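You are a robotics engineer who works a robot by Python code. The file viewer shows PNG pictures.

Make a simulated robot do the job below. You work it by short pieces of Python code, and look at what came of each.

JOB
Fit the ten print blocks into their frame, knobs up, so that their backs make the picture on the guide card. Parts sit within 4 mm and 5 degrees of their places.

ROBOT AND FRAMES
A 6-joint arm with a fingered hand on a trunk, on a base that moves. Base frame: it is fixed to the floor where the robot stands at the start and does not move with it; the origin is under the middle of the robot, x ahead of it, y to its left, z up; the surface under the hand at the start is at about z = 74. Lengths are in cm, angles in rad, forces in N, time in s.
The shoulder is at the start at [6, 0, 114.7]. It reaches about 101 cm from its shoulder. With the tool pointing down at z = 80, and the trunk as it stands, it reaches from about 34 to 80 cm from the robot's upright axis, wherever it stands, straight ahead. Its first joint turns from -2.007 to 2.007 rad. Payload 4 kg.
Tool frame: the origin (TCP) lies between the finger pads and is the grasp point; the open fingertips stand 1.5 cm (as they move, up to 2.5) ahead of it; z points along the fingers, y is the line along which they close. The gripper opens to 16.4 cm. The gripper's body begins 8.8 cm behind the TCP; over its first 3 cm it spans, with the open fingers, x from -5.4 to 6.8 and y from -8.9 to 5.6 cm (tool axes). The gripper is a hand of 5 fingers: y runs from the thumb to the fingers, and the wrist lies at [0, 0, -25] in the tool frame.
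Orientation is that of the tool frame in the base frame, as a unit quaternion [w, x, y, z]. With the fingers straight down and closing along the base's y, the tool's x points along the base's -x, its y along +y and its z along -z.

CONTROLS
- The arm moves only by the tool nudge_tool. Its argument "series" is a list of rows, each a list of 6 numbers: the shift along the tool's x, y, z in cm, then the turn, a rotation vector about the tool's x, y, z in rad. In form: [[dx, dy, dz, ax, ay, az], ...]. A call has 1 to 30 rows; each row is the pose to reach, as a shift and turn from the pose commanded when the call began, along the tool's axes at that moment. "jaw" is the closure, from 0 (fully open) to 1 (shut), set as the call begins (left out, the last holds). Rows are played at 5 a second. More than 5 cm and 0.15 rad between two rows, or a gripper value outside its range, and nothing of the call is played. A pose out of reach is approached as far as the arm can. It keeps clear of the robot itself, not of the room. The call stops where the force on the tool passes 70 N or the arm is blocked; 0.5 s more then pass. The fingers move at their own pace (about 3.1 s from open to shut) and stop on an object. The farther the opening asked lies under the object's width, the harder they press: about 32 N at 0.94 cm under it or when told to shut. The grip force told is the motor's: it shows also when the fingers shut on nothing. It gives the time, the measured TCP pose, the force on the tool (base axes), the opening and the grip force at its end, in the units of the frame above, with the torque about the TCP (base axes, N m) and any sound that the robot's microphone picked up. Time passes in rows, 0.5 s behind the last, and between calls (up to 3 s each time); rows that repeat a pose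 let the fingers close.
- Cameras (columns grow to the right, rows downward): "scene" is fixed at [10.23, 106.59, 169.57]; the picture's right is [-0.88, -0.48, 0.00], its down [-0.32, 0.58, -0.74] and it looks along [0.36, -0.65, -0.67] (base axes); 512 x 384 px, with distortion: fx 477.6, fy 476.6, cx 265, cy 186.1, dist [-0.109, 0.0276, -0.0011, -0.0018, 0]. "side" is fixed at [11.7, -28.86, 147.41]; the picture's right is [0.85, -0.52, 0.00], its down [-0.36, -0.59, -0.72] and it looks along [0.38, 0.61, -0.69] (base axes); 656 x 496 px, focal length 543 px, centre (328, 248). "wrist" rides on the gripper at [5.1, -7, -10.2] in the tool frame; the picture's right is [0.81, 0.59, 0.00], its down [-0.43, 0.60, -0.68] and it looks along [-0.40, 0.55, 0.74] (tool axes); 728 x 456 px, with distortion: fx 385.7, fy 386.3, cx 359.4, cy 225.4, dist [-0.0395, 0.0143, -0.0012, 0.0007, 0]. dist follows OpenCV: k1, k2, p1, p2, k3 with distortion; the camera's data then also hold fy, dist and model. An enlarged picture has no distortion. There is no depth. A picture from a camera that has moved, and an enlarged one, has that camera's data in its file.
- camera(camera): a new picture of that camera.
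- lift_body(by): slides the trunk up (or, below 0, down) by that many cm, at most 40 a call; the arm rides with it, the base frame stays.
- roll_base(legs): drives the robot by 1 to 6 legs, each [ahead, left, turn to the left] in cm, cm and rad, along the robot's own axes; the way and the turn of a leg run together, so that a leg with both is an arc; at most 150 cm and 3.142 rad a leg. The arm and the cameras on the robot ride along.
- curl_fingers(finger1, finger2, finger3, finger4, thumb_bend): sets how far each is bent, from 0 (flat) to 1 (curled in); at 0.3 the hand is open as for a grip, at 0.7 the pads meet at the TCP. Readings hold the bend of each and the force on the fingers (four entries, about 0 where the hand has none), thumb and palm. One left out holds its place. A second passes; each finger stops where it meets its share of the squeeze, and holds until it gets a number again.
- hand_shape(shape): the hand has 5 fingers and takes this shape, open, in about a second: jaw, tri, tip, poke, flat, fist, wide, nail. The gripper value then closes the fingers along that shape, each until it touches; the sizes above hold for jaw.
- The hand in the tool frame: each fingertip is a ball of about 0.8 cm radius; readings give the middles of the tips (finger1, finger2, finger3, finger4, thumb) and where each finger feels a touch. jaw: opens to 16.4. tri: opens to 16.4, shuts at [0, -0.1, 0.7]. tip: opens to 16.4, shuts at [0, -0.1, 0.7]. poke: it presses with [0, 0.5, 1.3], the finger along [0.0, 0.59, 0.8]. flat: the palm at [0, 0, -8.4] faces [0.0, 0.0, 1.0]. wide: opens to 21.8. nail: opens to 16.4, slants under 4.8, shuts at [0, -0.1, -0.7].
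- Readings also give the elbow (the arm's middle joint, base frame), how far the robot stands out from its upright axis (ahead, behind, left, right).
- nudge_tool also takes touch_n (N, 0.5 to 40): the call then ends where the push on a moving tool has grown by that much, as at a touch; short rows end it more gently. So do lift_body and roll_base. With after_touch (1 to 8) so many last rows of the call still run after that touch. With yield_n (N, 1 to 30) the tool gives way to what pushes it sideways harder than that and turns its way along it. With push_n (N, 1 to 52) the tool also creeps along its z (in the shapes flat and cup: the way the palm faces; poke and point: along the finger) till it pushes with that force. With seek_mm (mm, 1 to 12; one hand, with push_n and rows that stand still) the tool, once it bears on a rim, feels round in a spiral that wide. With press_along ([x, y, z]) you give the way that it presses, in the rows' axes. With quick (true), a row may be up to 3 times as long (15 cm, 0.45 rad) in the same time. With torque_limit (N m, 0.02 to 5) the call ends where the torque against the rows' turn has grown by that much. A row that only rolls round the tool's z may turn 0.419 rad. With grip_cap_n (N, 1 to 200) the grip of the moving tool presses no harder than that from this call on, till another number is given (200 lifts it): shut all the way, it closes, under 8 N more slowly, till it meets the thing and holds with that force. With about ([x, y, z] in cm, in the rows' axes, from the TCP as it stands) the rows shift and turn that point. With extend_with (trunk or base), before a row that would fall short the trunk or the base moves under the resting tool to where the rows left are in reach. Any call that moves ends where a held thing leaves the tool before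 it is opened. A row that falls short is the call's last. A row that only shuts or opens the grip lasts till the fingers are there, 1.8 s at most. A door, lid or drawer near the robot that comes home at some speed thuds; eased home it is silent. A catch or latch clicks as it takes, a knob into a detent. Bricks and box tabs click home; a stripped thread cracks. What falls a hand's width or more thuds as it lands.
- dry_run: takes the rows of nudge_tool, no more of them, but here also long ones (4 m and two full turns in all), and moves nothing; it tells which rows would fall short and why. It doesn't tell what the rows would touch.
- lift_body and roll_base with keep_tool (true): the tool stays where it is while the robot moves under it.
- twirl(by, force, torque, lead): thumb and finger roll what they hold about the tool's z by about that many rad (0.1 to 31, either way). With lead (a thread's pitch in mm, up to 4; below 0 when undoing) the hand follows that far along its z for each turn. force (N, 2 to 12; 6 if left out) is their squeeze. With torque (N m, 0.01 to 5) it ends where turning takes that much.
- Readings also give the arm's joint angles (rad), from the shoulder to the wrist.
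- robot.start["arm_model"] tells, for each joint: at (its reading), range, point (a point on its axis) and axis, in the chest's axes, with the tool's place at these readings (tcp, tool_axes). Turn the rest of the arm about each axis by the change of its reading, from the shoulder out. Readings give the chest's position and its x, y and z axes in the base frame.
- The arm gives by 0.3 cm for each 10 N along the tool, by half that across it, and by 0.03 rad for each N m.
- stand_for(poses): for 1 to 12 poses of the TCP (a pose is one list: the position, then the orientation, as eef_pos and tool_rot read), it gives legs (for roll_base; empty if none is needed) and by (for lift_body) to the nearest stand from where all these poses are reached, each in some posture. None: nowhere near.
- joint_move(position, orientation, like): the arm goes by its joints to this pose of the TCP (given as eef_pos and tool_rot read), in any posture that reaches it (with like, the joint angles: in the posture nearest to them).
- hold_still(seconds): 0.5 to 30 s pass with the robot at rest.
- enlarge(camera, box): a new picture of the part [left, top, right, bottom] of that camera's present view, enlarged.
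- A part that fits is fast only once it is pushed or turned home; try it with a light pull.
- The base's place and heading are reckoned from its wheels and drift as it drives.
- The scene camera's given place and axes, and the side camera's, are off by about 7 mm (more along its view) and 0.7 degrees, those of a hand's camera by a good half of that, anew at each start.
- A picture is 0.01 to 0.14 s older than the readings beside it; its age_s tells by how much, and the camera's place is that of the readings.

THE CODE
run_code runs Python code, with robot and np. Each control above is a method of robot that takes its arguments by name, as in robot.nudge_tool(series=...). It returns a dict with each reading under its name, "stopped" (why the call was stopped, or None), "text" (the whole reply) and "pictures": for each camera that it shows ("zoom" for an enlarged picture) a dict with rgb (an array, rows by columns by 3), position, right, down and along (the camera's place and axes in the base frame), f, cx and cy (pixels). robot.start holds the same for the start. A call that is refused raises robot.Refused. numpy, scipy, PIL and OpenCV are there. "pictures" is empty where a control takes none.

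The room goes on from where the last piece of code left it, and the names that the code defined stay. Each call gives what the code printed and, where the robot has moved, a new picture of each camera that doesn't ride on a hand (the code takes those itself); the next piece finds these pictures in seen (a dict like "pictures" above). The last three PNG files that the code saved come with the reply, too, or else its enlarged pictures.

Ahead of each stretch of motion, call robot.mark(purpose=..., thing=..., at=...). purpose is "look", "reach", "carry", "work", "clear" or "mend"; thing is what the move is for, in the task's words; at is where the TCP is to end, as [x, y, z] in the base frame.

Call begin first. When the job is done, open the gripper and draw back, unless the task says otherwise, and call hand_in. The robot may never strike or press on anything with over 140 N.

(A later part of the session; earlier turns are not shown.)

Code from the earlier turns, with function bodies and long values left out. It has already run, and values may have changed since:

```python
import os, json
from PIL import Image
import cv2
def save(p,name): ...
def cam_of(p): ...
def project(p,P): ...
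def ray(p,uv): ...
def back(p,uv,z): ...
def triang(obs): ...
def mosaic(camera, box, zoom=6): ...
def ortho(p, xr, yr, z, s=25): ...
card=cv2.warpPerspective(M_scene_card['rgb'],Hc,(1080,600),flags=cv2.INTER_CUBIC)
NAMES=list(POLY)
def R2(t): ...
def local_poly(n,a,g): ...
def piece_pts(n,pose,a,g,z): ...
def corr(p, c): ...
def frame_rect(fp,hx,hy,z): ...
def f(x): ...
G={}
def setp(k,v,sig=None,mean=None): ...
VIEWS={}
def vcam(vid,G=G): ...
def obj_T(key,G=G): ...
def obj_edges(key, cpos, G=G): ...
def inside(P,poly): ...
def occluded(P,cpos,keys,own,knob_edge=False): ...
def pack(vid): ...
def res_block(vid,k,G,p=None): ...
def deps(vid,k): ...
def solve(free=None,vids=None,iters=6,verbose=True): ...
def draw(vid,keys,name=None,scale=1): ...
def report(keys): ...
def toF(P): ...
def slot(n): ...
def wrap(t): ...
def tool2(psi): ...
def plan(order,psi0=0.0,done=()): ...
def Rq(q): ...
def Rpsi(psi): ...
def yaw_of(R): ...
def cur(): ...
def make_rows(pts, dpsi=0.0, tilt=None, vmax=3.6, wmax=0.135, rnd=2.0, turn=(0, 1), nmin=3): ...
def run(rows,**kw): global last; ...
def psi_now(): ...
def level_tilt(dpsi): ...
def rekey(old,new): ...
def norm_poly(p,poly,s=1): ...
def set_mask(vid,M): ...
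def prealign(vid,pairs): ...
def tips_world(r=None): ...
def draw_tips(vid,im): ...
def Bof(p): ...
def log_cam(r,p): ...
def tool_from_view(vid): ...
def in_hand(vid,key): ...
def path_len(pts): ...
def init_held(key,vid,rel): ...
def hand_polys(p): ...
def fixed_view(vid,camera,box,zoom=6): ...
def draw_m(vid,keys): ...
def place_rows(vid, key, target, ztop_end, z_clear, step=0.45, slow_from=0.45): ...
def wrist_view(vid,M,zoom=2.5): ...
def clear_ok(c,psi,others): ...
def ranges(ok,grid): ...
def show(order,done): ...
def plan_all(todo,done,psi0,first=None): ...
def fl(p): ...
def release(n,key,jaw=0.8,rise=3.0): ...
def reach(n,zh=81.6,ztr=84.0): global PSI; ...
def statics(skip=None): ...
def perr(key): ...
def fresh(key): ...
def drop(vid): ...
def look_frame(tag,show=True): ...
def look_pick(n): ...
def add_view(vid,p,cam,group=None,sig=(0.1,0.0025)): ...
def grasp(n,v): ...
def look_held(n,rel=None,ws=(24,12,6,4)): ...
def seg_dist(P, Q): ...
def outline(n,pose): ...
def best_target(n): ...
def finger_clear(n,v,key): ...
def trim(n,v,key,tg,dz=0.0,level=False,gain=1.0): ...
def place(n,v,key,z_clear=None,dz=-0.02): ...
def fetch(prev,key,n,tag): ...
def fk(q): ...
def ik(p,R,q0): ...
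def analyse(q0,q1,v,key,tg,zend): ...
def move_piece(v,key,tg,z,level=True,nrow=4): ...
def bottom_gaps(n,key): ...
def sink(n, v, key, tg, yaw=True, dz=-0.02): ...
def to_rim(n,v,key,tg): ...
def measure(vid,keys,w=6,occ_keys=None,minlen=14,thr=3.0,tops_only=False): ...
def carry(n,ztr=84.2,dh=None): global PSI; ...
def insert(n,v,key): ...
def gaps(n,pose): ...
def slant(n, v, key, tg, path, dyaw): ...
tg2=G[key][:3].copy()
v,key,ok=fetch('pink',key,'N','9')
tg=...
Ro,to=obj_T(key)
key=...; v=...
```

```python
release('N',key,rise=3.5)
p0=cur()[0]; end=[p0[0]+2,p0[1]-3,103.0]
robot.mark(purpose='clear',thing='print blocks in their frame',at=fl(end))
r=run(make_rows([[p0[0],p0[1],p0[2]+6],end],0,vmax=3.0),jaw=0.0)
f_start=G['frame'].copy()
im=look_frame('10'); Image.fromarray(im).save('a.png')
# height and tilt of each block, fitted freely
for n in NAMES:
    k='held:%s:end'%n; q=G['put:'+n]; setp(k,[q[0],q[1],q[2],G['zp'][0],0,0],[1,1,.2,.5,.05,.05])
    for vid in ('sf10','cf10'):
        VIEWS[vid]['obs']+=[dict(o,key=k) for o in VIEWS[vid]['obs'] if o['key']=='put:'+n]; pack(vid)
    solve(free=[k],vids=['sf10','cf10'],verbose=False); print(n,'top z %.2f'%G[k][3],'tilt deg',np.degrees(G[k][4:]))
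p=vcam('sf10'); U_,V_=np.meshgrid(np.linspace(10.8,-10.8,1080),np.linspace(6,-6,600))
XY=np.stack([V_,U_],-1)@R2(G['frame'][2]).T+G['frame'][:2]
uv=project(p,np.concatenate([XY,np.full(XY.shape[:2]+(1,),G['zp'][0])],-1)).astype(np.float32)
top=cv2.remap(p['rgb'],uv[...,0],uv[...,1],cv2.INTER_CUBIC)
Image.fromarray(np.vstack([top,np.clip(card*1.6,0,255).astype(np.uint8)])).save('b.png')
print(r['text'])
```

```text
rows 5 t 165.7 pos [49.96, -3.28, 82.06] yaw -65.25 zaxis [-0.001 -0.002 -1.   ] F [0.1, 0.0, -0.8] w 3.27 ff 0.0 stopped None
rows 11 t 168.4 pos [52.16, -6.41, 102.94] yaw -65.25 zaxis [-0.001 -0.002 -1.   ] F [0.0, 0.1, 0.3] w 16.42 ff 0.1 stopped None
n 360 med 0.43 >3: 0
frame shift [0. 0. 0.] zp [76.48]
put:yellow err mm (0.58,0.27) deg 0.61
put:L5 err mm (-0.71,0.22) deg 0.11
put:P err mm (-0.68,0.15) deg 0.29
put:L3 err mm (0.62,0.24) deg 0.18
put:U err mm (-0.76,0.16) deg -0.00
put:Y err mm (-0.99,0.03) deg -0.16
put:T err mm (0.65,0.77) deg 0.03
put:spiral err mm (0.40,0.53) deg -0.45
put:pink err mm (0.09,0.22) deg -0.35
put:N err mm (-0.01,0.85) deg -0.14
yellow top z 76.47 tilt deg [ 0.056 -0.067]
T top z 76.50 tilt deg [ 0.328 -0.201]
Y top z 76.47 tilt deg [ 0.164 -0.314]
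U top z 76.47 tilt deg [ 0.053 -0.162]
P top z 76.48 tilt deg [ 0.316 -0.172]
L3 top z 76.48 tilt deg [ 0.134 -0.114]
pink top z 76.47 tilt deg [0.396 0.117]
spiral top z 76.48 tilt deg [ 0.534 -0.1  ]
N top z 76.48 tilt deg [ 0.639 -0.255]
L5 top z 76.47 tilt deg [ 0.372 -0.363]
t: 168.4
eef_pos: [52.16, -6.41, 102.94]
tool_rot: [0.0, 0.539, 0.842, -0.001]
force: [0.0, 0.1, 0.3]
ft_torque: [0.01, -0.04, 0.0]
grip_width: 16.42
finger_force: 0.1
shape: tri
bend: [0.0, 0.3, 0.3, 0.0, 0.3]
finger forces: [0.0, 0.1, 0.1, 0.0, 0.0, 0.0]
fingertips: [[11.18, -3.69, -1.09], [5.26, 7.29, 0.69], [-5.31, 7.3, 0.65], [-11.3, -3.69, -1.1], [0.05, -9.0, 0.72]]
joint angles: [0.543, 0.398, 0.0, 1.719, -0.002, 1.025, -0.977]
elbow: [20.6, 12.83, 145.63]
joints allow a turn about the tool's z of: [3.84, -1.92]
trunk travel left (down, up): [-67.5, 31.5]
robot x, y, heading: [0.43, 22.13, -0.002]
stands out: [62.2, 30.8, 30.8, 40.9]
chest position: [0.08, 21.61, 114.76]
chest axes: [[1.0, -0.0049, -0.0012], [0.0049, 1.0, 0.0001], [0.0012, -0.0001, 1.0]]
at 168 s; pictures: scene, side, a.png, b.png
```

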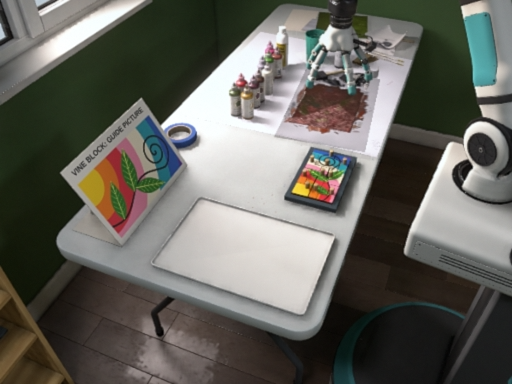

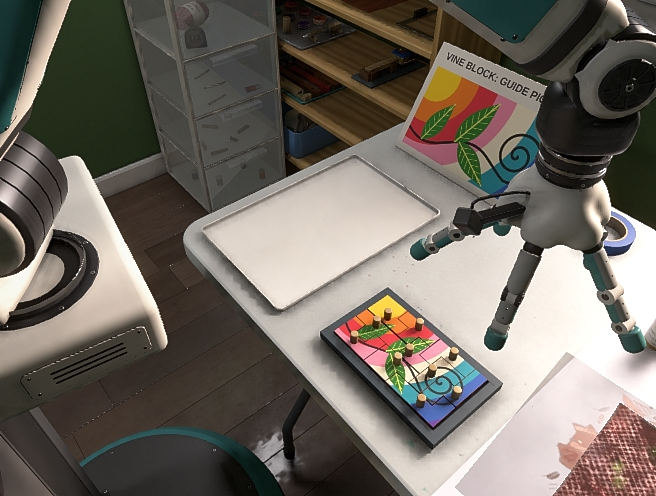

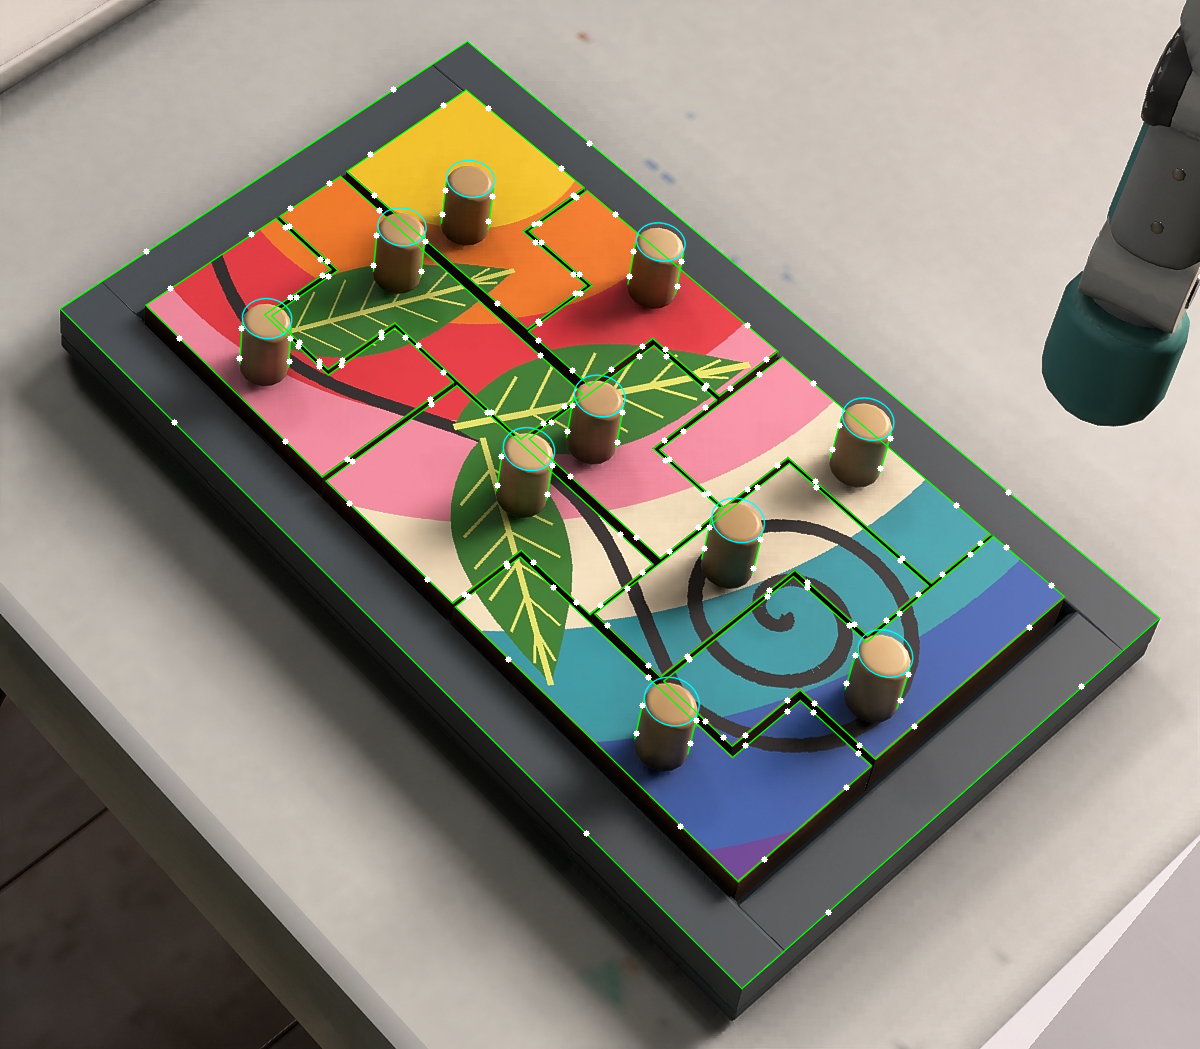

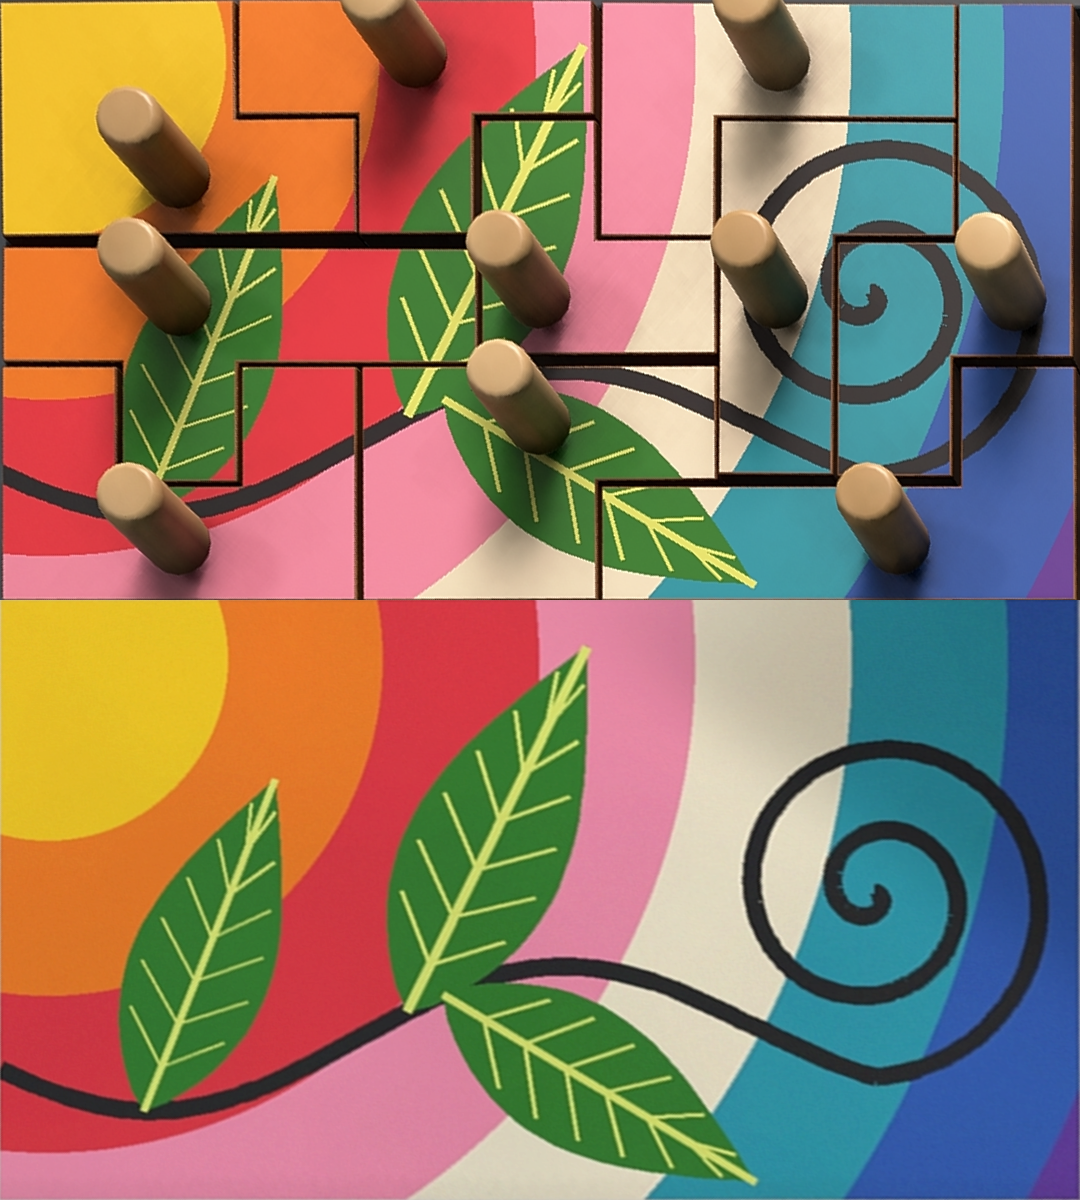

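Request:
hand_in()

```text
Handed in.
```

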